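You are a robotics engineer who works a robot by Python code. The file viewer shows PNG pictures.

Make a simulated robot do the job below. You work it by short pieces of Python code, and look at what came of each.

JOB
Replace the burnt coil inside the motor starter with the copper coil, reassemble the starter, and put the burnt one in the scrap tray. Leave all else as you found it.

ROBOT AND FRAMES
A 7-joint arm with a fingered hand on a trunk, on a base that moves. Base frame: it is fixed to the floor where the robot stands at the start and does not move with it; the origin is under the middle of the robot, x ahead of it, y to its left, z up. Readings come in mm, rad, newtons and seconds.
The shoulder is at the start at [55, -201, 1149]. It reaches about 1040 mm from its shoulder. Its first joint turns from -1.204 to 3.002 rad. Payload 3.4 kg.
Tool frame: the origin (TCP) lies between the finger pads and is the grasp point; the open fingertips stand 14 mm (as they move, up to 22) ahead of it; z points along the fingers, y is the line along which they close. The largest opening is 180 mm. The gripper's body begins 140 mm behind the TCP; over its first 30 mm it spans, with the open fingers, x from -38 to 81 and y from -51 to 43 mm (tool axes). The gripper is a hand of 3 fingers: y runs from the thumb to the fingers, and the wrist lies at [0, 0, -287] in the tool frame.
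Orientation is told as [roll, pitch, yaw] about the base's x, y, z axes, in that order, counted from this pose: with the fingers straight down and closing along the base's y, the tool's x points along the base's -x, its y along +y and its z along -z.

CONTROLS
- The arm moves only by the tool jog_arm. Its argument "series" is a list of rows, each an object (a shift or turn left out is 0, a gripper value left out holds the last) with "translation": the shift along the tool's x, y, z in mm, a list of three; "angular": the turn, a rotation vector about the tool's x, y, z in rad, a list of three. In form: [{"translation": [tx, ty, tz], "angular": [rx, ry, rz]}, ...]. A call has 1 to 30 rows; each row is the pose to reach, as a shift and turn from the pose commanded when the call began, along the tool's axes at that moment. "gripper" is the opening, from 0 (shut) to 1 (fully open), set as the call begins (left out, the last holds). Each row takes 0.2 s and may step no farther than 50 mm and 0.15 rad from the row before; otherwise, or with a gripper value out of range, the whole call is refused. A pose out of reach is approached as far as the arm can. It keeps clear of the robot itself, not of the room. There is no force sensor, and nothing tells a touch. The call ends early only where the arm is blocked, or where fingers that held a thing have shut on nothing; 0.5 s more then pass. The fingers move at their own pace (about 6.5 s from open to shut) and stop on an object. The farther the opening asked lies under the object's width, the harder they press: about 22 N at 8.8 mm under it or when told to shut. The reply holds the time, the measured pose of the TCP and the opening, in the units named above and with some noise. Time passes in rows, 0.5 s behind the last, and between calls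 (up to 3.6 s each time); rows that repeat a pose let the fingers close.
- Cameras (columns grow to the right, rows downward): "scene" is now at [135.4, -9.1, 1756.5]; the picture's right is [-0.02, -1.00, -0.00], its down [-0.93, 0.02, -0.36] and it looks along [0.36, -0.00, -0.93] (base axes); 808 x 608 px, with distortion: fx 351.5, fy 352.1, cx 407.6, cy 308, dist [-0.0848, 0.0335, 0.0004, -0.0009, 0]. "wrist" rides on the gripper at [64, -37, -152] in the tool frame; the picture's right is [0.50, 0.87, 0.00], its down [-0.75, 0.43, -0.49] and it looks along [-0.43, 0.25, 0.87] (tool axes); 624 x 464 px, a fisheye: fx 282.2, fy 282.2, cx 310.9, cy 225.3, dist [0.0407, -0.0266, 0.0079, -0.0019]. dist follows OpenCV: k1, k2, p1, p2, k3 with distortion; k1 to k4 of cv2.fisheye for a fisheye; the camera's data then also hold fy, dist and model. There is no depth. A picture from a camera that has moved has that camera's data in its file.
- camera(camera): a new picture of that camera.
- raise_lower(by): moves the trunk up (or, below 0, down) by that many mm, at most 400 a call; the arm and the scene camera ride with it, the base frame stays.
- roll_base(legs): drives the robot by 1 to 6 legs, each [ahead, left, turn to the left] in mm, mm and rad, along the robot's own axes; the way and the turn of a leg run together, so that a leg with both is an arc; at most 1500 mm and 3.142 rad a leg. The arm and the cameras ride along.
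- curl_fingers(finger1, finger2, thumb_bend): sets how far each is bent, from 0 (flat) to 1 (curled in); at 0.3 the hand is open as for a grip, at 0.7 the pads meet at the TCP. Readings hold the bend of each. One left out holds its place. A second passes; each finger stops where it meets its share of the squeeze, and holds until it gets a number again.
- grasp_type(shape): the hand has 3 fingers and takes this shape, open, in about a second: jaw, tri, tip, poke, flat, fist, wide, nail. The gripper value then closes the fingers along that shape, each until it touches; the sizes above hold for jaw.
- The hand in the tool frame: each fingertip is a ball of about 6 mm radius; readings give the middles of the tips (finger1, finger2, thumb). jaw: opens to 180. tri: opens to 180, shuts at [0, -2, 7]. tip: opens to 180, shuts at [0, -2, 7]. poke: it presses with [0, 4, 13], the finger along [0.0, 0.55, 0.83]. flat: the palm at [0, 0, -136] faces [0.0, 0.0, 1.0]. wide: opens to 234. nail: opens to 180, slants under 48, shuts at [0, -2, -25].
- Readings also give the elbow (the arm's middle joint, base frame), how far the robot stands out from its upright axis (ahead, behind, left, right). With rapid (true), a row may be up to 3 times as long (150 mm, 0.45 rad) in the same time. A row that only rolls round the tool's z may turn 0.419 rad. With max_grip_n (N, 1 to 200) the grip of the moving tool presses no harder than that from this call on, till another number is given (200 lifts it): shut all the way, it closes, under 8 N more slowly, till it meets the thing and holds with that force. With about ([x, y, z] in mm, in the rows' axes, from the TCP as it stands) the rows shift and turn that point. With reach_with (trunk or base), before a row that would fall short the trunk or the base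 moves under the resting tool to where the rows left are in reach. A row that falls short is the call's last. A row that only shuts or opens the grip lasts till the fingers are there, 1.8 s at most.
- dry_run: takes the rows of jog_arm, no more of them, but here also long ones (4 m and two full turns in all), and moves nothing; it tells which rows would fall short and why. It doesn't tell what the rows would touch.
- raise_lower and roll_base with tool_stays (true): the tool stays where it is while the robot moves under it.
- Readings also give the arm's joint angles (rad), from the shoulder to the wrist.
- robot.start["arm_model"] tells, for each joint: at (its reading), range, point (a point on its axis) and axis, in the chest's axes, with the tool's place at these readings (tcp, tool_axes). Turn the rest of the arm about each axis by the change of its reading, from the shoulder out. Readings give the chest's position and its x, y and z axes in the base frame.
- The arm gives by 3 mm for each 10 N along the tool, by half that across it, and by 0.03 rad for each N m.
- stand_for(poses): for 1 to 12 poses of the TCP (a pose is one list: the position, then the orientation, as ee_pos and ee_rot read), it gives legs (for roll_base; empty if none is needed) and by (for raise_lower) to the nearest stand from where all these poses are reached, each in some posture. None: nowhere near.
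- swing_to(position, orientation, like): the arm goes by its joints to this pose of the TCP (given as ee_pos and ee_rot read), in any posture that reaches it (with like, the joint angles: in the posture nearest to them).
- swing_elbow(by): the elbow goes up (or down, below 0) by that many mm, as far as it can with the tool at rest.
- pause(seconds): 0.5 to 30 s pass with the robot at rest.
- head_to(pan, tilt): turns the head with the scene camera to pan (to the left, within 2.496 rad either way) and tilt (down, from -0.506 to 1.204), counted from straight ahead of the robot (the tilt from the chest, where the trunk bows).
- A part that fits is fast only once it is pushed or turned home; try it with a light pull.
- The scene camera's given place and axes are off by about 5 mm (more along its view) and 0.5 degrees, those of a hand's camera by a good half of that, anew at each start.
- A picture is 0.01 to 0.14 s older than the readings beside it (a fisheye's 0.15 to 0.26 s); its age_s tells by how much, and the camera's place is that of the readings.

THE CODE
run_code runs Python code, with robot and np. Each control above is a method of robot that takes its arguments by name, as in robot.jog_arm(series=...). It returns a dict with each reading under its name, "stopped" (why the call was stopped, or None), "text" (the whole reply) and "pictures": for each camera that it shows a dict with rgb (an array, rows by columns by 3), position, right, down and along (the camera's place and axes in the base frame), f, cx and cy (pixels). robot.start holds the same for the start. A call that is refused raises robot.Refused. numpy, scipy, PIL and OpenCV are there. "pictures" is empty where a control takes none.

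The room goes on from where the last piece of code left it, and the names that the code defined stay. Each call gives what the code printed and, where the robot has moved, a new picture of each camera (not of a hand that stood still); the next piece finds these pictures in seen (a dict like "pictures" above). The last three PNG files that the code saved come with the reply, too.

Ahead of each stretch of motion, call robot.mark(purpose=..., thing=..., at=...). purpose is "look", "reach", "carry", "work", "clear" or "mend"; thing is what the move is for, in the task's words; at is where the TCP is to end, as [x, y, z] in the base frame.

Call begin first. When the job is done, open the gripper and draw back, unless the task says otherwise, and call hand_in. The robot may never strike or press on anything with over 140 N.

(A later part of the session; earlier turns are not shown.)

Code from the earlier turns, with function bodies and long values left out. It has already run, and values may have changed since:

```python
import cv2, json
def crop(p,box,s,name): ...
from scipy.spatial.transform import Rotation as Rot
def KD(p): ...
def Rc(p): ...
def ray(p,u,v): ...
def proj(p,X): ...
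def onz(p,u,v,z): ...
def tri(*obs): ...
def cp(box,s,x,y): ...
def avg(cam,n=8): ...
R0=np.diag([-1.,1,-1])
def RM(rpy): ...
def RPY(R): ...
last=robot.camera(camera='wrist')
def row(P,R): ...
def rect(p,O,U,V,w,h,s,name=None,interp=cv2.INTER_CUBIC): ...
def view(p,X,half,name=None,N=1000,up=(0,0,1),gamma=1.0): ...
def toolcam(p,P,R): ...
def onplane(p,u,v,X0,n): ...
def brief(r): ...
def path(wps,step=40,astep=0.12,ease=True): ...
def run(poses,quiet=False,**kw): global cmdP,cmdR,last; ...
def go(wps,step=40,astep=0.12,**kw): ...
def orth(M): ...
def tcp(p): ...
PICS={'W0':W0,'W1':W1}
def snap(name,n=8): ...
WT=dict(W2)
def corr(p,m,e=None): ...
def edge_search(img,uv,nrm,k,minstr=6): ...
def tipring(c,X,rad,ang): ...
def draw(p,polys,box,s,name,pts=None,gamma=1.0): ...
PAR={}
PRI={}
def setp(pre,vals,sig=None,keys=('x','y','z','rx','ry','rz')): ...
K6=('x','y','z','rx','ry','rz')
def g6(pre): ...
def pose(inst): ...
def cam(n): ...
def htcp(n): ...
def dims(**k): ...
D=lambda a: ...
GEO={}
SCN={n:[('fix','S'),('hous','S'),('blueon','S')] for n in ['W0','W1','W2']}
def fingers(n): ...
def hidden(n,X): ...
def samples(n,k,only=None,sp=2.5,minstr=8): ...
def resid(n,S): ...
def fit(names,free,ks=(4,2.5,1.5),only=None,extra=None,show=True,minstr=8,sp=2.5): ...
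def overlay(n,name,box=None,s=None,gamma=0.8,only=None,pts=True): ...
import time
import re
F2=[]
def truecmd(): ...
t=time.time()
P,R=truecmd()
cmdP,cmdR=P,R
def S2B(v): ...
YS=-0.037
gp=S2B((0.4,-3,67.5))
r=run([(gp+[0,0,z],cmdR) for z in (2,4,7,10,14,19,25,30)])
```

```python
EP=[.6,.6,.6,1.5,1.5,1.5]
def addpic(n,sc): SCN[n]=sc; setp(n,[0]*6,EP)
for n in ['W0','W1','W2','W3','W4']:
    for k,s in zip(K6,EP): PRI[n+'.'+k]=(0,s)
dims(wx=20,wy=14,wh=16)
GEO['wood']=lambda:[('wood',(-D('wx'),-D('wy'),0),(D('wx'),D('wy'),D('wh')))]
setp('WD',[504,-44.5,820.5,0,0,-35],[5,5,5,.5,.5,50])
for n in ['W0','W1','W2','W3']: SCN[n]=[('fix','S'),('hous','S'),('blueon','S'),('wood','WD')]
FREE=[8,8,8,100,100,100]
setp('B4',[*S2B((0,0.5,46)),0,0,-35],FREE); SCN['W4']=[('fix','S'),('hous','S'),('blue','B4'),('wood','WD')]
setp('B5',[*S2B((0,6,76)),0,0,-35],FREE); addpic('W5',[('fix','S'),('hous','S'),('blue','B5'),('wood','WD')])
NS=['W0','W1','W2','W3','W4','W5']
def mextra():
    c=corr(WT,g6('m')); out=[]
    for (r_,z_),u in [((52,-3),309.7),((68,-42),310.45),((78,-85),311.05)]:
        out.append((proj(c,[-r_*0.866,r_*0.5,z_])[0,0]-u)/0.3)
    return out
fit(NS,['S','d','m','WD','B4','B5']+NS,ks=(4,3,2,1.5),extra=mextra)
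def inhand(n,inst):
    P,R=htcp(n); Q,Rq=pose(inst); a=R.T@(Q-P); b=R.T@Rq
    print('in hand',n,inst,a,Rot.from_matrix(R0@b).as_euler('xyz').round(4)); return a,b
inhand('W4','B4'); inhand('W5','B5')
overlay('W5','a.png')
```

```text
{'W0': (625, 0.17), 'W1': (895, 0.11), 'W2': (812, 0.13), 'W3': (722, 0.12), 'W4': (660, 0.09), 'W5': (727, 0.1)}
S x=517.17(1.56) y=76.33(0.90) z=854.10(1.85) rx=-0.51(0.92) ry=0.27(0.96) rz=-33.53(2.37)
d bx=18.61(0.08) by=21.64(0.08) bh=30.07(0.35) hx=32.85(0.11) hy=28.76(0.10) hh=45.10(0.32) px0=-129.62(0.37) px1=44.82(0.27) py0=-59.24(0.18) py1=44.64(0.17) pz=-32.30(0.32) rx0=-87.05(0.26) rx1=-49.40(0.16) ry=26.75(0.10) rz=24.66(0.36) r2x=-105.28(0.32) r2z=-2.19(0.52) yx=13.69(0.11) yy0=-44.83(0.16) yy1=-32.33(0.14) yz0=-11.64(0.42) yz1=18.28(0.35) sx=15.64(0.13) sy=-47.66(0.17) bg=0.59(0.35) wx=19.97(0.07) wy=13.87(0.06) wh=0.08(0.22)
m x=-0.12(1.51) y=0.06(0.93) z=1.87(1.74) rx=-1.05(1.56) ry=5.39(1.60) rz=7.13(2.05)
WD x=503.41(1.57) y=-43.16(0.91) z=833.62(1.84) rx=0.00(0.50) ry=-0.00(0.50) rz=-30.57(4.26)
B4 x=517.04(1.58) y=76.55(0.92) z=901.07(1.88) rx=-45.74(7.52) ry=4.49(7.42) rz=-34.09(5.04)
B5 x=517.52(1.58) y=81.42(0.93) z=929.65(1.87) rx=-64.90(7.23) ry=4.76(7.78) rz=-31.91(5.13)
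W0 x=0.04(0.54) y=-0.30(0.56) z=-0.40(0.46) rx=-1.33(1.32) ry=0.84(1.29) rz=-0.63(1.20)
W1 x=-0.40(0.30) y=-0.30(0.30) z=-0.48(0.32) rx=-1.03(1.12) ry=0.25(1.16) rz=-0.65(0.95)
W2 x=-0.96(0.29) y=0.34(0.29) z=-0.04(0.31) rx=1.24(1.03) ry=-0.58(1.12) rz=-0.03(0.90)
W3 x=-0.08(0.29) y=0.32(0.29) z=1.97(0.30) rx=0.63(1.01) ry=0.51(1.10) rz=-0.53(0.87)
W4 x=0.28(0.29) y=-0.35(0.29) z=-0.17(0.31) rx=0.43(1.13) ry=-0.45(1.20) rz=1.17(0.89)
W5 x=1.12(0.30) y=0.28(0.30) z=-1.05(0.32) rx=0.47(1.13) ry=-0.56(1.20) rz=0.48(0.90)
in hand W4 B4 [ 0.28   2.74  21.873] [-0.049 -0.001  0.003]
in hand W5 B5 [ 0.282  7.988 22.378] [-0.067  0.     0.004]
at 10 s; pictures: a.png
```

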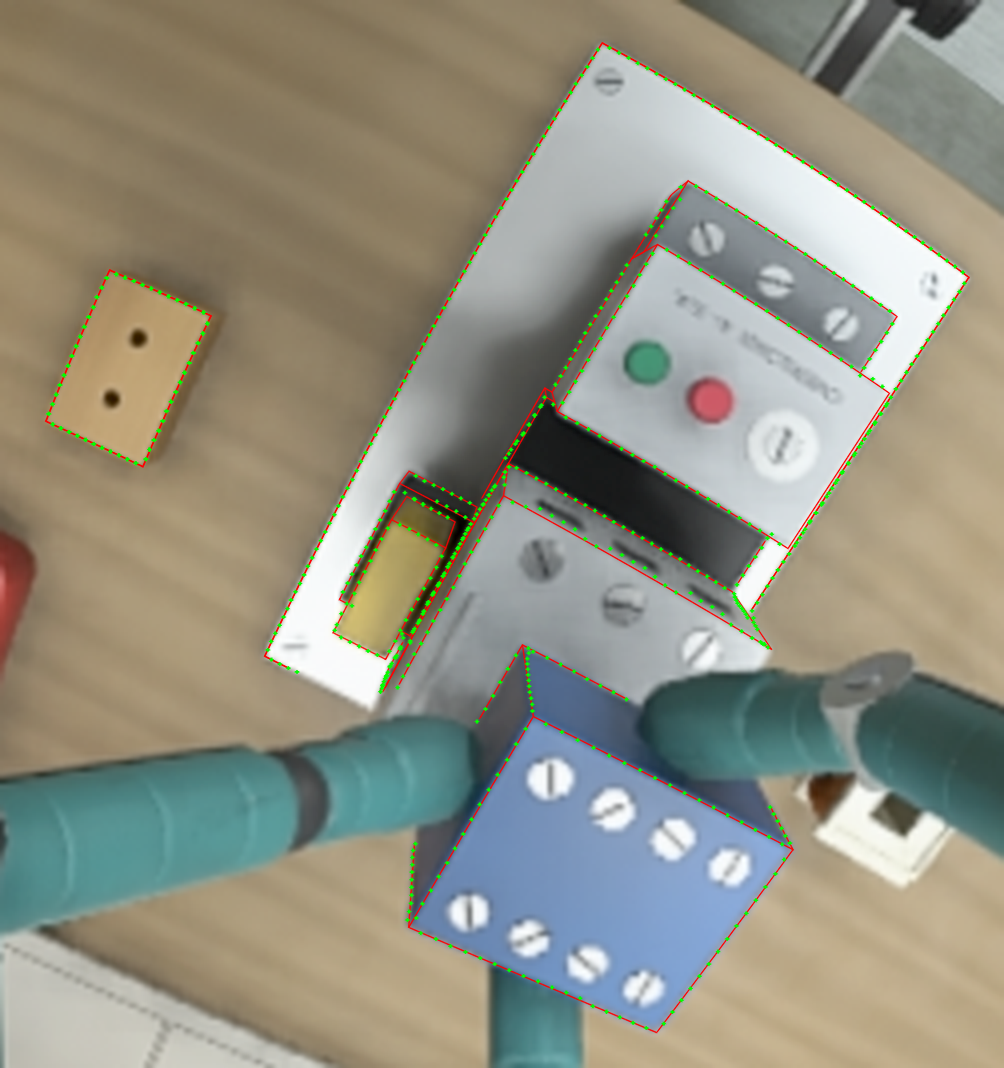

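```python
dims(wh=15); PAR['WD.z']=818.6
fit(NS,['S','d','m','WD','B4','B5']+NS,ks=(1.5,1.5,1.2),extra=mextra,show=False); print(g6('WD'),D('wh'),g6('S'),D('pz'))
ZT=PAR['WD.z']
a,b=inhand('W5','B5')
def Rz(a): return Rot.from_euler('z',a).as_matrix()
def hand_for(Q,Rq,a,b):
    R=Rq@b.T; return np.array(Q,float)-R@a,R
Pp,Rp=hand_for((420,-70,ZT),Rz(-0.03),a,b); print(Pp,RPY(Rp))
assert 815<ZT<821
robot.mark(purpose='carry',thing='blue block, set aside on the table',at=Pp.round().tolist())
ps=path([((495,20,958),None),((455,-50,935),Rp),(Pp+[3,0,45],Rp),(Pp+[0,0,14],Rp)],step=30)+[(Pp+[0,0,z],Rp) for z in (7,3,0.5)]
r=run(ps); snap('W6')
P,R=tcp(PICS['W6']); setp('B6',[*(P+R@a),0,0,-30],FREE); addpic('W6',[('fix','S'),('hous','S'),('blue','B6'),('wood','WD')])
fit(['W6'],['B6','W6'],ks=(3,2,1.5)); overlay('W6','a.png')
```

```text
[503.379 -43.087 820.232   0.002   0.02  -31.724] 15.664950604542767 [517.145  76.241 856.263  -0.519   0.15  -33.328] -32.25860126025574
in hand W5 B5 [ 0.258  7.963 20.532] [-0.066 -0.002  0.005]
[419.978 -79.301 840.195] [ 0.066  0.002 -0.035]
t 13.0 pos [419.2, -77.6, 841.2] rot [0.061, 0.002, -0.037] open 34.7 bend [0.62, 0.61, 0.64] stopped None
  tips [[21.9, 11.8, 7.3], [-22.5, 12.6, 6.9], [0.0, -15.8, 5.9]] q [1.639, 0.761, -1.566, 2.061, -1.6, 1.506, 2.908]
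  cmd [419.978 -79.301 840.695] [ 0.066  0.002 -0.035] err [-0.778  1.701  0.505]
W6 tcp from cam [418.907 -77.15  841.337] [ 0.061  0.004 -0.037] minus cmd [-1.071  2.151  0.642]
{'W6': (497, 0.23)}
B6 x=419.28(0.35) y=-67.73(0.29) z=821.22(0.48) rx=22.91(7.14) ry=4.80(7.13) rz=-31.86(4.53)
W6 x=0.39(0.22) y=-0.15(0.18) z=0.39(0.24) rx=0.00(1.30) ry=0.56(1.23) rz=-0.95(1.19)
at 13 s; pictures: scene, wrist, a.png
```

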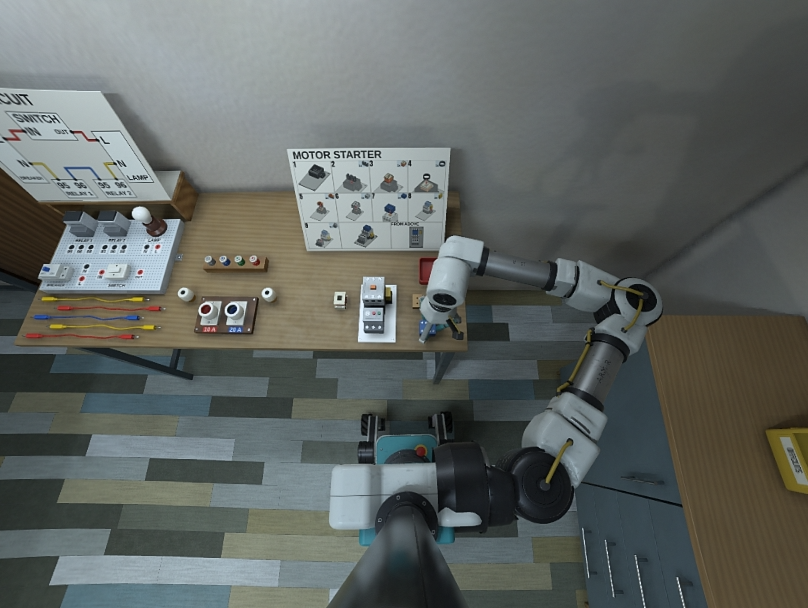

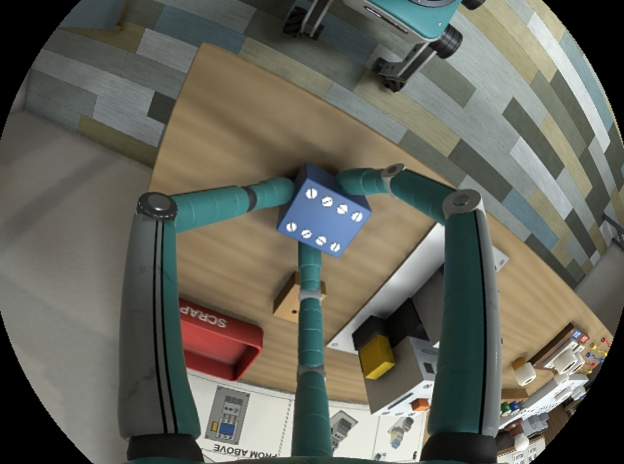

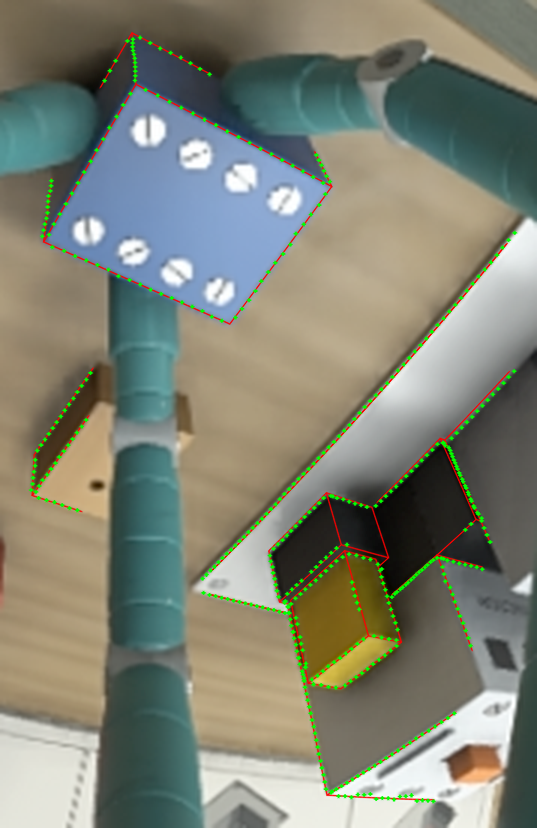

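```python
robot.mark(purpose='clear',thing='blue block',at=(cmdP+[0,0,45]).round().tolist())
r=run([(cmdP+[0,0,z],cmdR) for z in (-0.6,-0.8,-0.5,2,10,25,45)],gripper=0.42)
snap('W7')
YS=PAR['S.rz']*1e-3
gh=S2B((0,22.3,39))
robot.mark(purpose='reach',thing='grey cover of the motor starter',at=gh.round().tolist())
r=go([((435,-50,935),RM((0,0,YS))),((480,40,955),None),(gh+[0,0,50],None)],step=36,gripper=0.66)
snap('W8')
setp('BT',[419.3,-67.7,ZT,0,0,-32],[5,5,1,1,1,60])
addpic('W7',[('fix','S'),('hous','S'),('blue','BT'),('wood','WD')]); addpic('W8',[('fix','S'),('hous','S'),('blue','BT'),('wood','WD')])
NS+=['W6','W7','W8']
fit(['W7','W8'],['BT','W7','W8'],ks=(3,2),show=False)
fit(NS,['S','d','m','WD','B4','B5','B6','BT']+NS,ks=(1.5,1.2),extra=mextra)
overlay('W7','a.png'); view(cam('W8'),S2B((0,0,40)),60,'b.png',up=(1,0,0))
```

```text
t 16.1 pos [418.2, -79.5, 886.0] rot [0.064, 0.003, -0.037] open 76.1 bend [0.53, 0.53, 0.53] stopped None
  tips [[38.2, 22.1, 6.3], [-39.0, 22.8, 7.2], [-0.6, -43.4, 6.8]] q [1.698, 0.766, -1.511, 2.066, -1.518, 1.567, 2.909]
  cmd [419.978 -79.301 885.695] [ 0.066  0.002 -0.035] err [-1.778 -0.199  0.305]
W7 tcp from cam [418.648 -81.009 885.856] [ 0.064  0.005 -0.035] minus cmd [-1.331 -1.708  0.161]
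t 18.3 pos [517.4, 98.4, 944.6] rot [0.0, 0.004, -0.037] open 117.2 bend [0.44, 0.44, 0.44] stopped None
  tips [[58.0, 33.3, 7.3], [-57.0, 32.4, 7.2], [0.0, -64.4, 6.2]] q [1.812, 0.199, -1.518, 1.442, -1.459, 1.665, 2.859]
  cmd [517.888  98.528 945.263] [ 0.     0.    -0.033] err [-0.488 -0.128 -0.663]
W8 tcp from cam [516.186  98.148 943.314] [-0.001  0.004 -0.037] minus cmd [-1.702 -0.38  -1.949]
{'W0': (565, 0.15), 'W1': (865, 0.12), 'W2': (787, 0.14), 'W3': (696, 0.14), 'W4': (635, 0.11), 'W5': (694, 0.11), 'W6': (494, 0.17), 'W7': (701, 0.17), 'W8': (602, 0.1)}
S x=516.98(1.43) y=75.98(0.80) z=856.77(0.95) rx=-0.52(0.89) ry=0.10(0.93) rz=-33.97(1.95)
d bx=18.61(0.06) by=21.64(0.06) bh=30.23(0.32) hx=32.86(0.08) hy=28.77(0.07) hh=44.89(0.18) px0=-129.62(0.27) px1=44.86(0.21) py0=-59.39(0.13) py1=44.54(0.13) pz=-32.61(0.19) rx0=-87.07(0.18) rx1=-49.38(0.12) ry=26.76(0.07) rz=24.22(0.23) r2x=-105.24(0.22) r2z=-2.33(0.36) yx=13.66(0.08) yy0=-44.87(0.12) yy1=-32.37(0.11) yz0=-11.83(0.24) yz1=17.96(0.19) sx=15.60(0.11) sy=-47.73(0.14) bg=0.49(0.32) wx=19.99(0.07) wy=13.88(0.06) wh=15.54(0.27)
m x=0.11(1.39) y=0.18(0.85) z=-0.68(1.02) rx=0.33(1.29) ry=3.88(1.46) rz=7.06(1.68)
WD x=503.11(1.43) y=-43.58(0.80) z=820.84(0.95) rx=0.00(0.50) ry=0.03(0.50) rz=-31.52(3.89)
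B4 x=516.93(1.45) y=76.26(0.82) z=903.30(1.04) rx=-46.68(7.22) ry=3.66(7.26) rz=-34.38(4.78)
B5 x=517.43(1.45) y=81.19(0.83) z=931.90(1.05) rx=-65.52(7.34) ry=3.83(7.65) rz=-32.33(4.96)
B6 x=418.97(1.47) y=-68.17(0.88) z=821.61(1.05) rx=21.11(7.10) ry=5.69(7.59) rz=-32.17(4.90)
BT x=419.59(1.44) y=-68.31(0.85) z=819.92(0.87) rx=-0.11(0.99) ry=0.22(0.99) rz=-33.40(4.60)
W0 x=0.06(0.46) y=-0.25(0.46) z=-0.17(0.43) rx=-0.99(1.26) ry=0.22(1.26) rz=-0.36(1.14)
W1 x=-0.29(0.26) y=-0.28(0.26) z=-0.44(0.29) rx=-0.67(1.09) ry=-0.00(1.14) rz=-0.37(0.92)
W2 x=-0.84(0.26) y=0.30(0.26) z=-0.05(0.29) rx=1.55(1.00) ry=-0.98(1.10) rz=0.10(0.88)
W3 x=0.03(0.25) y=0.22(0.25) z=1.94(0.27) rx=0.75(0.99) ry=0.07(1.07) rz=-0.54(0.84)
W4 x=0.40(0.26) y=-0.43(0.26) z=-0.17(0.28) rx=0.41(1.12) ry=-0.91(1.19) rz=1.25(0.86)
W5 x=1.25(0.27) y=0.25(0.27) z=-1.02(0.30) rx=0.45(1.12) ry=-0.97(1.19) rz=0.54(0.88)
W6 x=0.34(0.35) y=-0.40(0.33) z=0.43(0.36) rx=0.07(1.34) ry=0.16(1.27) rz=-0.62(1.22)
W7 x=-0.27(0.32) y=0.83(0.32) z=-1.16(0.32) rx=-0.74(1.26) ry=1.15(1.20) rz=0.38(1.01)
W8 x=-0.67(0.28) y=-0.23(0.28) z=0.73(0.28) rx=-0.82(1.05) ry=1.32(1.15) rz=-0.51(0.83)
at 18 s; pictures: scene, wrist, a.png, b.png
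```

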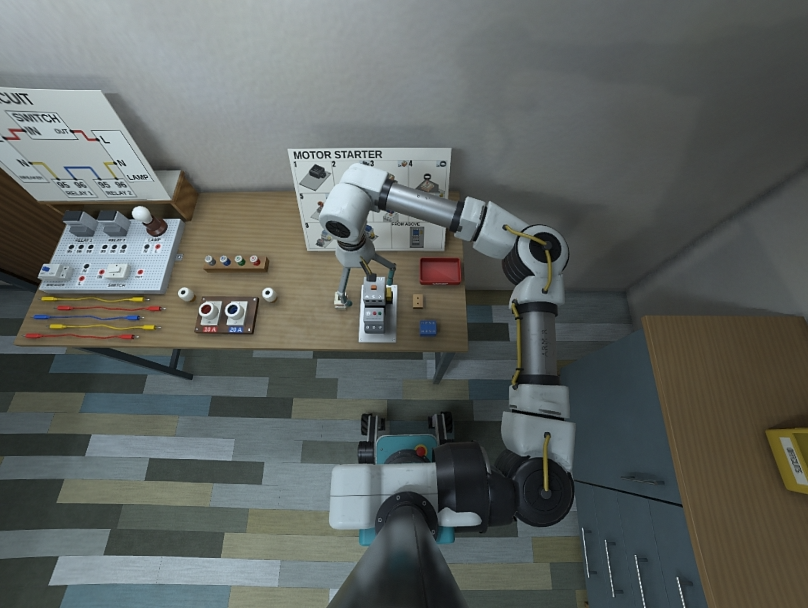

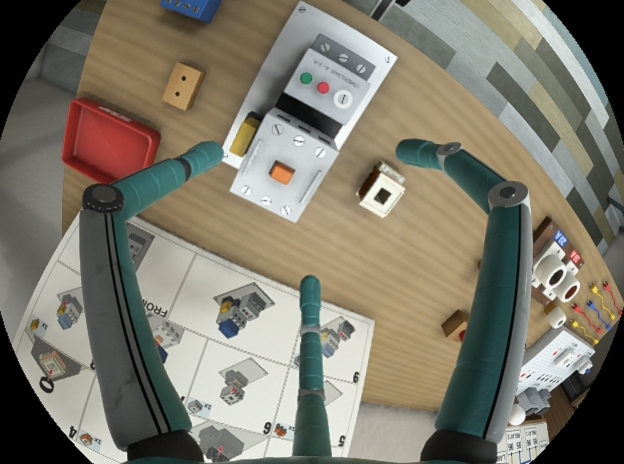

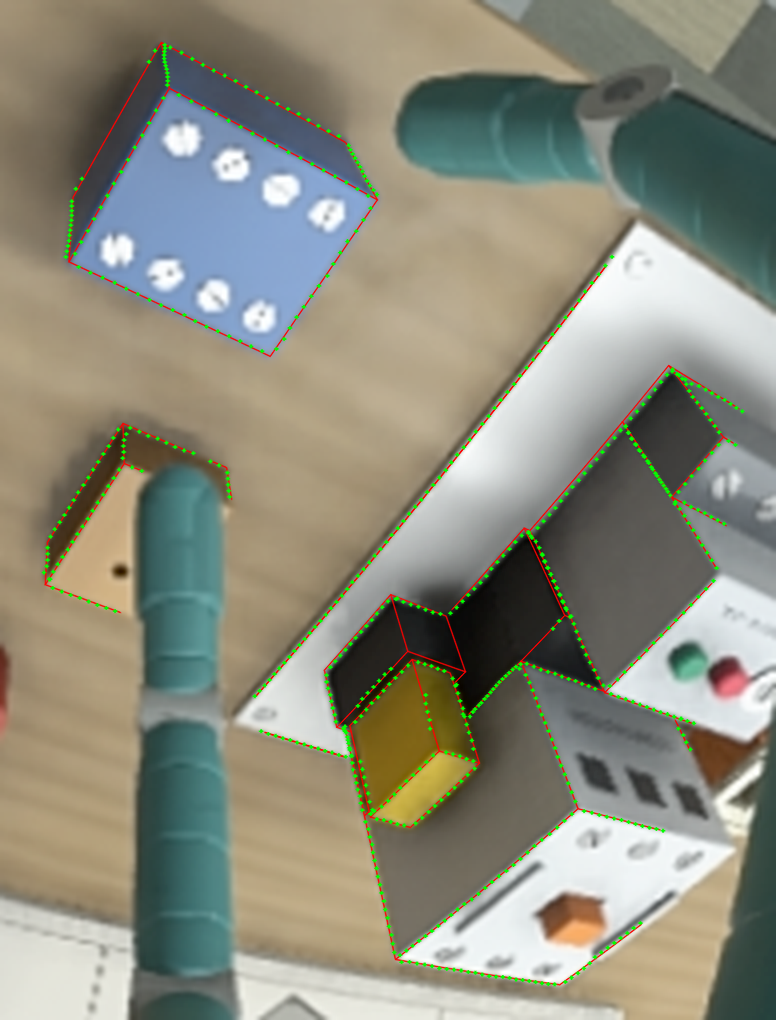

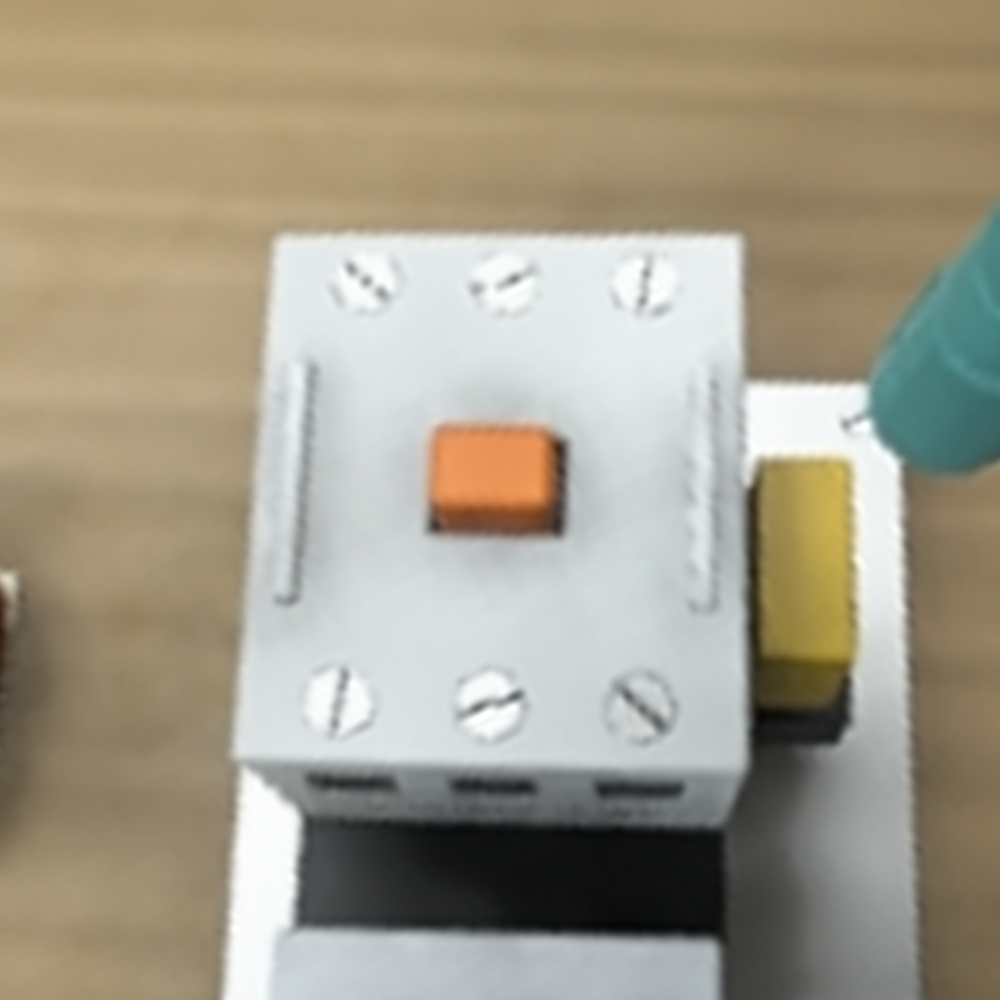

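```python
ZT=820.4; YS=PAR['S.rz']*1e-3
gh=S2B((0.8,22.0,39))
r=run([(gh+[0,0,z],RM((0,-0.002,YS+0.002))) for z in (38,20,7,0)])
snap('W9')
r=robot.curl_fingers(finger1=0.7,finger2=0.7,thumb_bend=0.7); last=r; print(r['text'])
snap('W10')
```

```text
t 19.5 pos [519.4, 99.5, 894.9] rot [0.002, 0.003, -0.037] open 117.2 bend [0.44, 0.44, 0.44] stopped None
  tips [[58.0, 33.3, 7.3], [-57.0, 32.4, 7.2], [0.0, -64.4, 6.2]] q [1.747, 0.202, -1.56, 1.459, -1.517, 1.6, 2.866]
  cmd [518.528  97.941 895.769] [ 0.    -0.002 -0.032] err [ 0.872  1.559 -0.869]
W9 tcp from cam [518.5   100.57  893.898] [ 0.001  0.002 -0.037] minus cmd [-0.028  2.629 -1.871]
time: 21.0
ee_pos: [518.4, 96.7, 895.6]
ee_rot: [-0.005, 0.001, -0.038]
opening: 54.0
shape: fingers
bend: [0.62, 0.62, 0.44]
fingertips: [[19.1, 11.6, 9.6], [-18.9, 13.1, 10.7], [-0.5, -54.4, 9.7]]
joint angles: [1.749, 0.197, -1.562, 1.452, -1.517, 1.607, 2.866]
elbow: [433.3, -244.1, 1173.8]
trunk travel left (down, up): [-257.0, 286.0]
robot x, y, heading: [0.5, 1.1, 0.004]
stands out: [628.0, 255.0, 235.0, 315.0]
chest position: [39.4, -4.8, 1149.8]
chest axes: [[0.9929, 0.0005, -0.1193], [0.0, 1.0, 0.0037], [0.1193, -0.0037, 0.9929]]
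head pan, tilt: [-0.021, 1.201]
W10 tcp from cam [516.869  97.665 895.487] [-0.006  0.005 -0.039] minus cmd [-1.659 -0.276 -0.282]
at 21 s; pictures: scene, wrist
```

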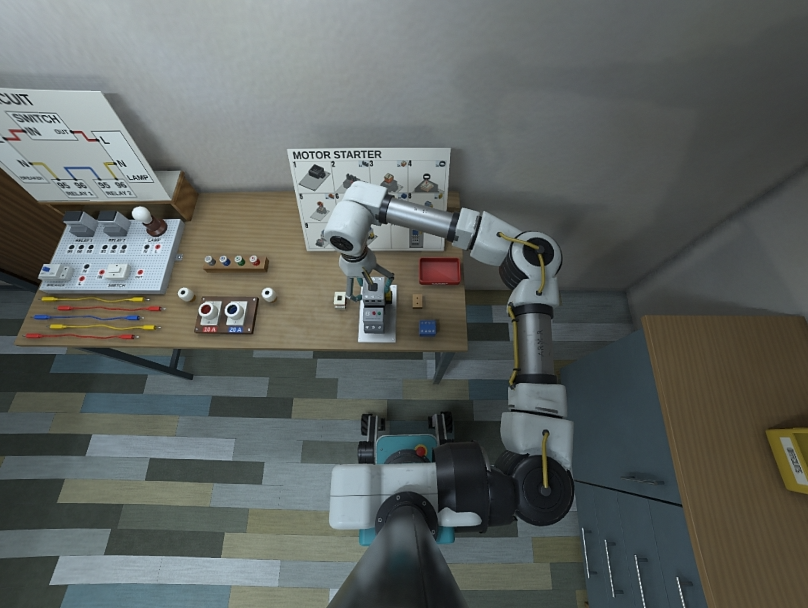

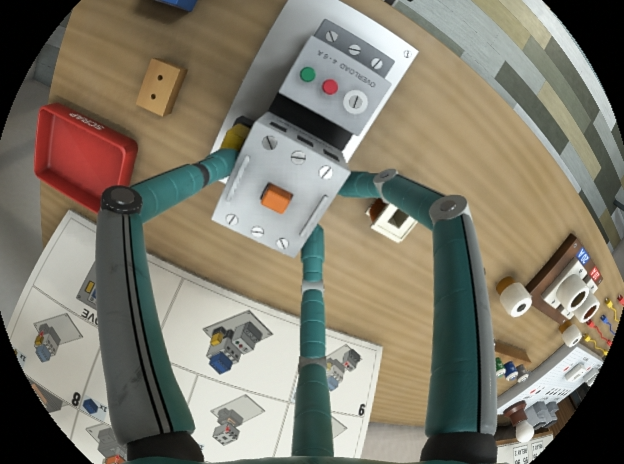

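```python
ENV=[('fix','S'),('wood','WD'),('blue','BT')]
addpic('W9',ENV+[('hous','S')]); setp('H10',g6('S'),FREE); addpic('W10',ENV+[('hous','H10')])
fit(['W9','W10'],['H10','W9','W10'],ks=(3,2,1.2))
for n in ['W8','W9','W10']:
    P,R=htcp(n); print(n,P,RPY(R).round(4),P-PICS[n]['cmd'][0])
inhand('W10','H10'); print(g6('S')); overlay('W10','a.png')
```

```text
{'W9': (544, 0.1), 'W10': (520, 0.09)}
H10 x=517.09(0.18) y=75.88(0.32) z=856.66(0.29) rx=-5.27(8.38) ry=1.90(3.87) rz=-35.53(3.55)
W9 x=-1.21(0.06) y=-1.08(0.05) z=1.09(0.13) rx=0.69(0.81) ry=-0.07(0.96) rz=-0.42(0.62)
W10 x=0.84(0.08) y=-0.11(0.09) z=-1.11(0.17) rx=0.79(1.02) ry=-1.53(1.12) rz=0.31(0.68)
W8 [515.515  97.916 944.045] [-0.001  0.005 -0.038] [-2.373 -0.612 -1.218]
W9 [517.287  99.491 894.992] [ 0.002  0.002 -0.038] [-1.241  1.55  -0.777]
W10 [517.705  97.554 894.373] [-0.005  0.003 -0.039] [-0.822 -0.387 -1.396]
in hand W10 H10 [ -0.35  -21.486  37.823] [-0.    -0.001  0.004]
[516.981  75.981 856.769  -0.519   0.098 -33.975]
at 21 s; pictures: a.png
```

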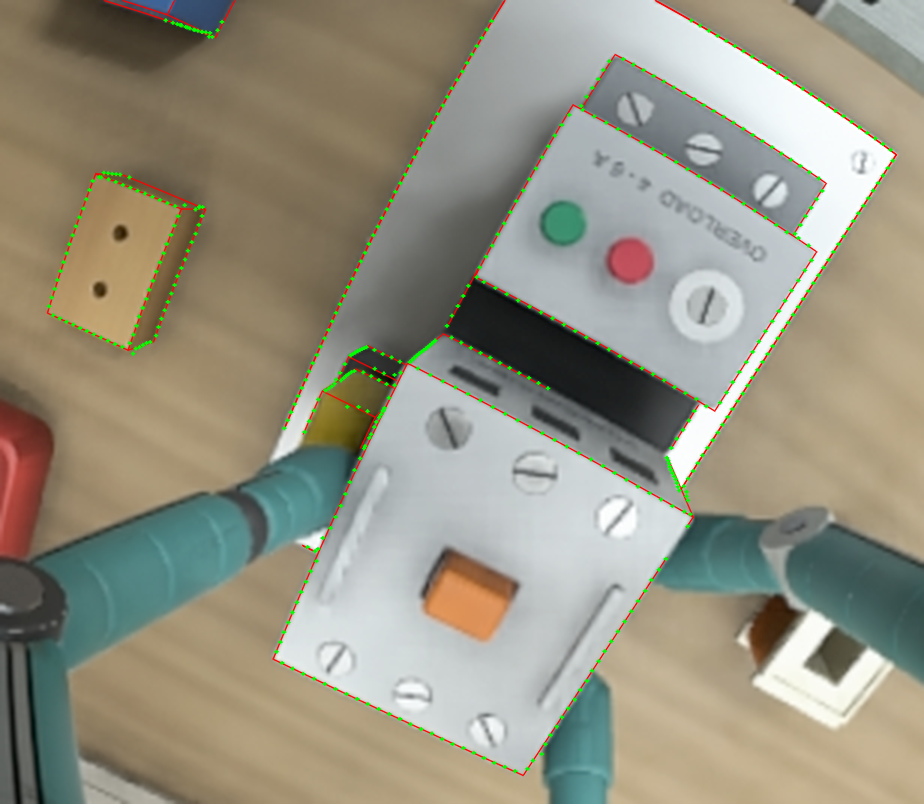

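```python
robot.mark(purpose='work',thing='grey cover, pulled off the motor starter',at=(gh+[0,-1,68]).round().tolist())
r=run([(gh+[0.2,-1.2,z],cmdR) for z in (1,2.5,4.5,7,10,14,18)])
snap('W11')
setp('H11',g6('S')+[0,0,17,0,0,0],FREE); addpic('W11',ENV+[('hous','H11')])
fit(['W11'],['H11','W11'],ks=(4,3,2,1.2)); inhand('W11','H11'); overlay('W11','a.png')
```

```text
t 22.9 pos [518.9, 96.1, 913.0] rot [0.004, 0.002, -0.038] open 54.5 bend [0.61, 0.61, 0.44] stopped None
  tips [[21.7, 14.9, 11.1], [-20.7, 14.5, 10.4], [0.0, -52.0, 10.5]] q [1.77, 0.208, -1.543, 1.457, -1.496, 1.625, 2.861]
  cmd [518.728  96.741 913.769] [ 0.    -0.002 -0.032] err [ 0.172 -0.641 -0.769]
W11 tcp from cam [517.44   97.544 913.95 ] [ 0.003  0.004 -0.037] minus cmd [-1.288  0.803  0.181]
{'W11': (562, 0.09)}
H11 x=517.72(0.15) y=78.18(0.36) z=873.42(0.30) rx=-4.78(9.01) ry=1.71(3.41) rz=-36.30(3.20)
W11 x=0.60(0.10) y=-0.04(0.10) z=-1.38(0.19) rx=0.49(1.04) ry=-1.33(1.16) rz=-0.31(0.68)
in hand W11 H11 [ -0.502 -19.449  39.077] [-0.008 -0.001  0.001]
at 23 s; pictures: scene, wrist, a.png
```

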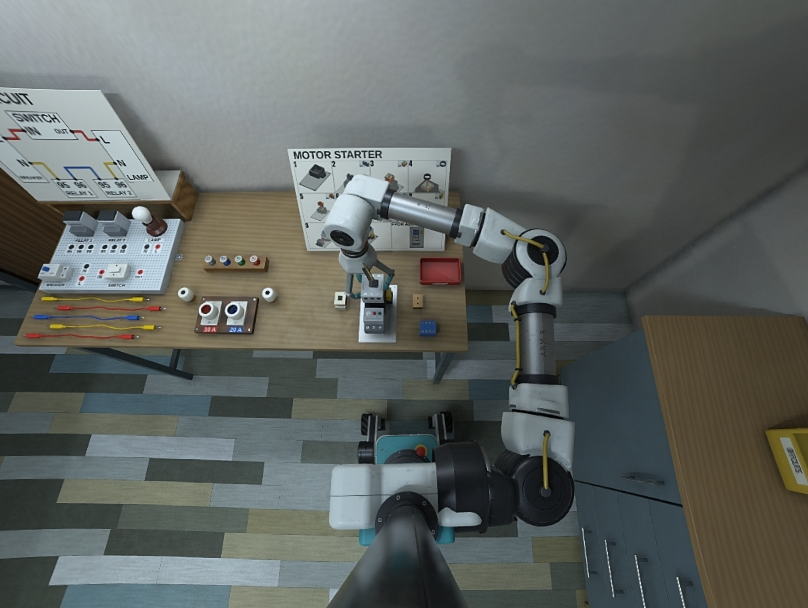

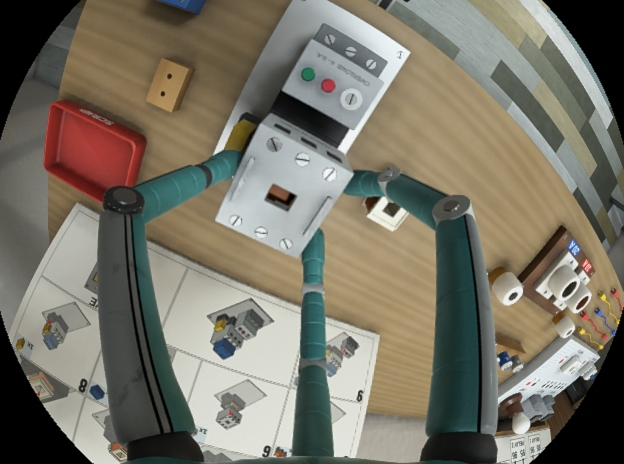

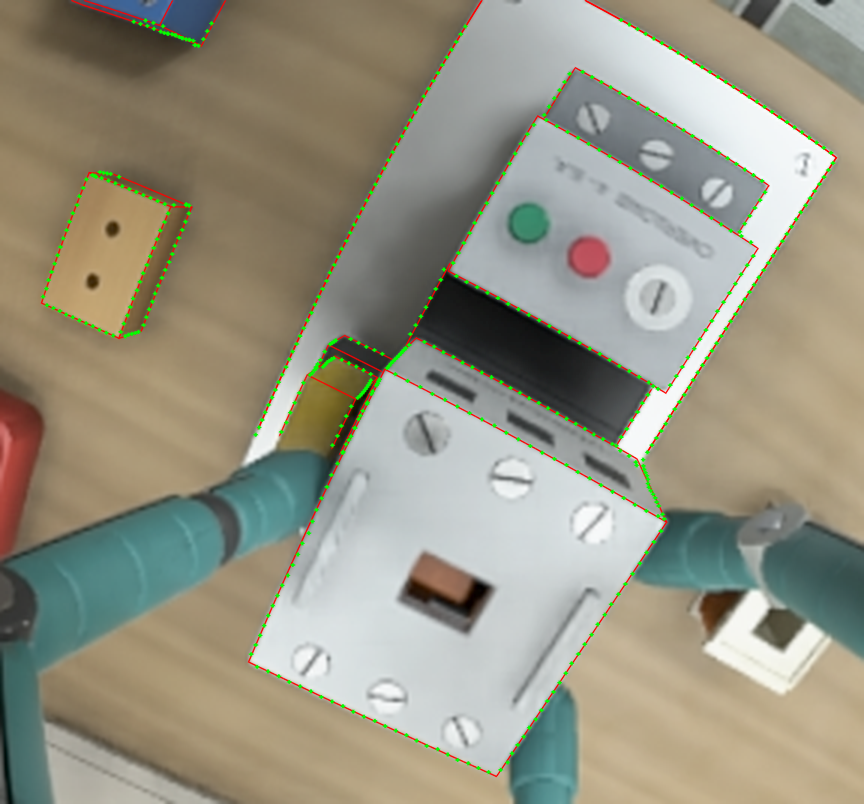

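```python
a,b=inhand('W11','H11')
Pp,Rp=hand_for((420,225,ZT),Rz(YS),a,b); print(Pp,RPY(Rp))
p0=cmdP.copy()
ps=[(p0+[-0.6,-1.8,z],cmdR) for z in (3,10,20,32,44,54)]
print(robot.dry_run(series=[row(*ps[-1]),row(Pp+[0,0,80],Rp),row(Pp,Rp)])['text'])
robot.mark(purpose='carry',thing='grey cover, set aside on the table',at=Pp.round().tolist())
sv=cmdP; cmdP=ps[-1][0]; ps+=path([(ps[-1][0]+[-8,14,5],None),((455,190,962),Rp),(Pp+[2,-3,55],None),(Pp+[0,0,18],None)],step=30); cmdP=sv
r=run(ps); snap('W12')
S1=avg('scene'); crop(S1,(335,255,415,335),12,'a.png')
view(cam('W12'),S2B((0,0,10)),70,'b.png',gamma=0.7)
```

```text
in hand W11 H11 [ -0.502 -19.449  39.077] [-0.008 -0.001  0.001]
[420.211 244.136 859.635] [ 0.008  0.001 -0.035]
every row is in reach
fingertips at the last pose, as now bent (base frame): [[400.0, 260.0, 849.0], [442.0, 259.0, 849.0], [419.0, 193.0, 849.0]]
t 26.5 pos [417.7, 243.8, 878.5] rot [0.009, 0.004, -0.036] open 54.5 bend [0.61, 0.61, 0.44] stopped None
  tips [[21.7, 14.9, 11.1], [-20.7, 14.5, 10.4], [0.0, -52.0, 10.5]] q [2.098, -0.204, -1.991, 1.398, -1.047, 1.178, 3.018]
  cmd [420.211 244.136 877.635] [ 0.008  0.001 -0.035] err [-2.511 -0.336  0.865]
W12 tcp from cam [417.649 245.616 879.549] [ 0.008  0.005 -0.037] minus cmd [-2.562  1.48   1.914]
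at 26 s; pictures: scene, wrist, a.png, b.png
```

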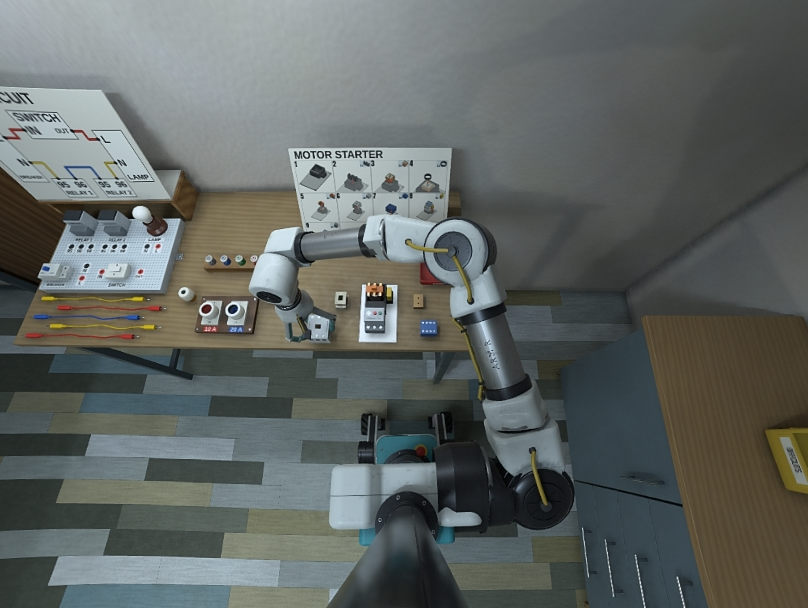

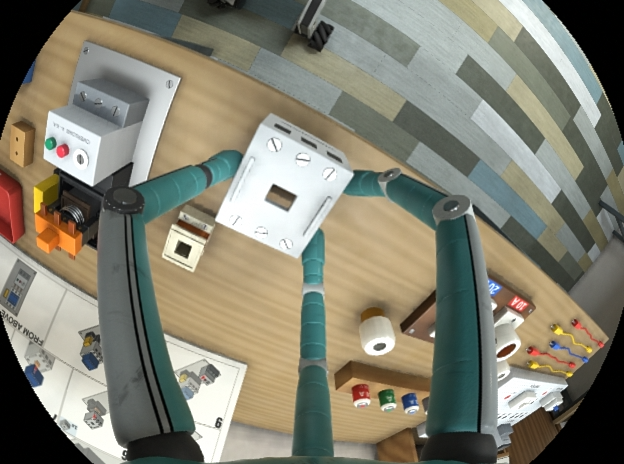

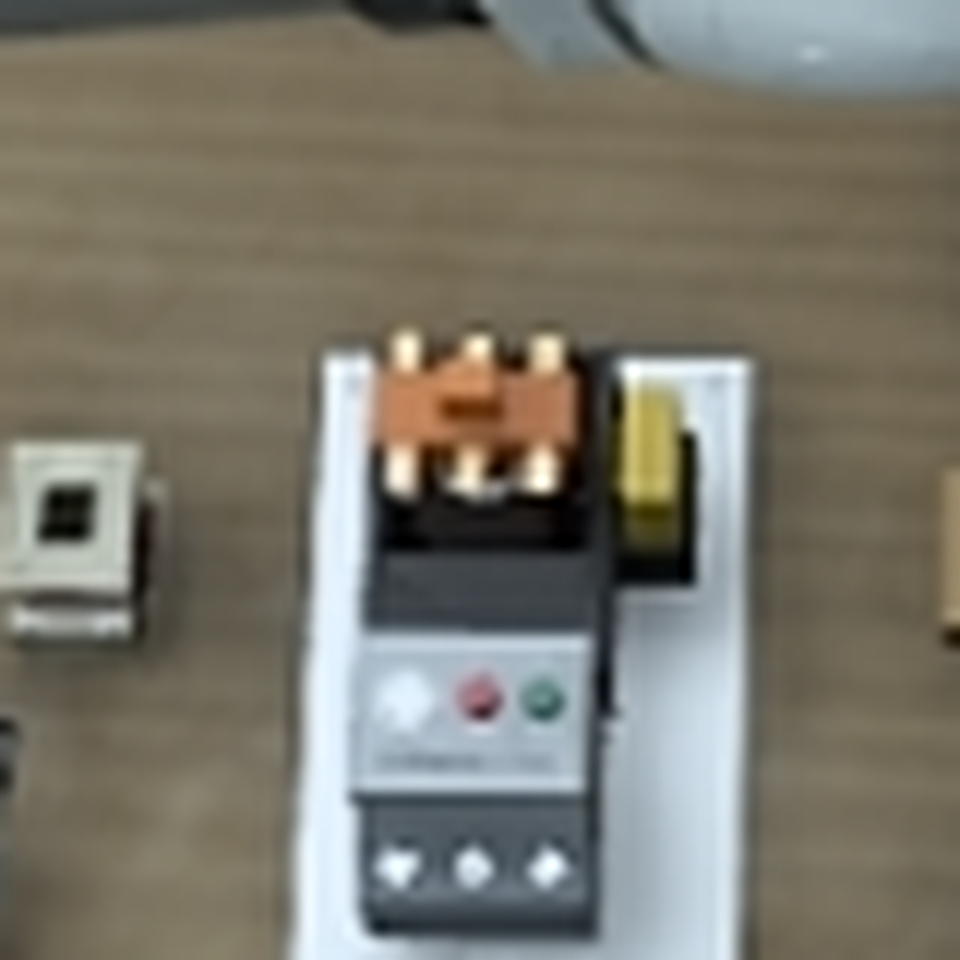

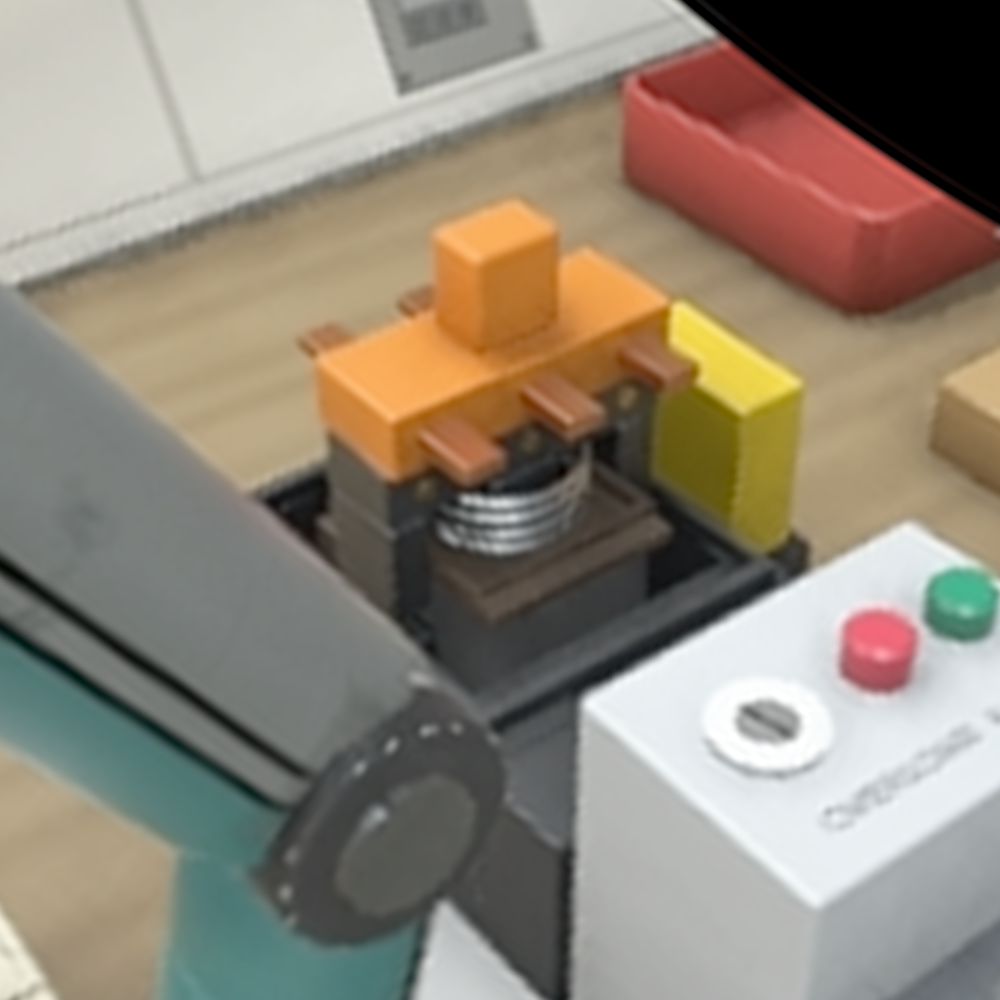

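```python
def held(n,inst,a,b,sig=FREE):
    P,R=tcp(PICS[n]); e=Rot.from_matrix(R@b).as_euler('zyx')*1e3; setp(inst,[*(P+R@a),e[2],e[1],e[0]],sig)
held('W12','H12',a,b); addpic('W12',ENV+[('hous','H12')])
fit(['W12'],['H12','W12'],ks=(4,3,2,1.2)); inhand('W12','H12')
dz=PAR['H12.z']-ZT; print(dz); assert 15<dz<22
p0=cmdP.copy()
r=run([(p0-[0,0,z],cmdR) for z in (8,dz-5,dz-1.5,dz)]); snap('W13')
held('W13','H13',a,b); addpic('W13',ENV+[('hous','H13')])
fit(['W13'],['H13','W13'],ks=(4,3,2,1.2)); inhand('W13','H13'); overlay('W13','a.png')
view(cam('W13'),S2B((0,0,15)),50,'b.png',gamma=0.6); view(cam('W13'),(508,170,835),40,'c.png',gamma=0.9)
```

```text
{'W12': (668, 0.15)}
H12 x=417.30(0.20) y=226.80(0.34) z=839.88(0.35) rx=-4.33(7.86) ry=4.80(3.29) rz=-38.14(3.09)
W12 x=0.01(0.16) y=0.32(0.14) z=-0.32(0.27) rx=1.69(0.97) ry=-0.42(1.09) rz=-0.28(0.75)
in hand W12 H12 [ -0.551 -19.504  39.167] [-0.014 -0.    -0.001]
19.479734232143187
t 27.4 pos [419.6, 244.7, 860.8] rot [0.01, 0.004, -0.036] open 54.5 bend [0.61, 0.61, 0.44] stopped None
  tips [[21.7, 14.9, 11.1], [-20.7, 14.5, 10.4], [0.0, -52.0, 10.5]] q [2.073, -0.213, -2.012, 1.393, -1.065, 1.154, 3.021]
  cmd [420.211 244.136 858.155] [ 0.008  0.001 -0.035] err [-0.611  0.564  2.645]
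W13 tcp from cam [419.537 244.55  860.817] [ 0.011  0.003 -0.037] minus cmd [-0.675  0.414  2.662]
{'W13': (606, 0.15)}
H13 x=418.79(0.21) y=226.93(0.34) z=821.77(0.33) rx=-1.88(7.95) ry=2.27(3.31) rz=-37.87(3.11)
W13 x=-0.45(0.17) y=1.44(0.13) z=0.30(0.25) rx=0.59(1.03) ry=0.16(1.12) rz=-0.29(0.84)
in hand W13 H13 [ -0.546 -19.508  39.129] [-0.013 -0.001 -0.   ]
at 27 s; pictures: scene, wrist, a.png, b.png, c.png
```

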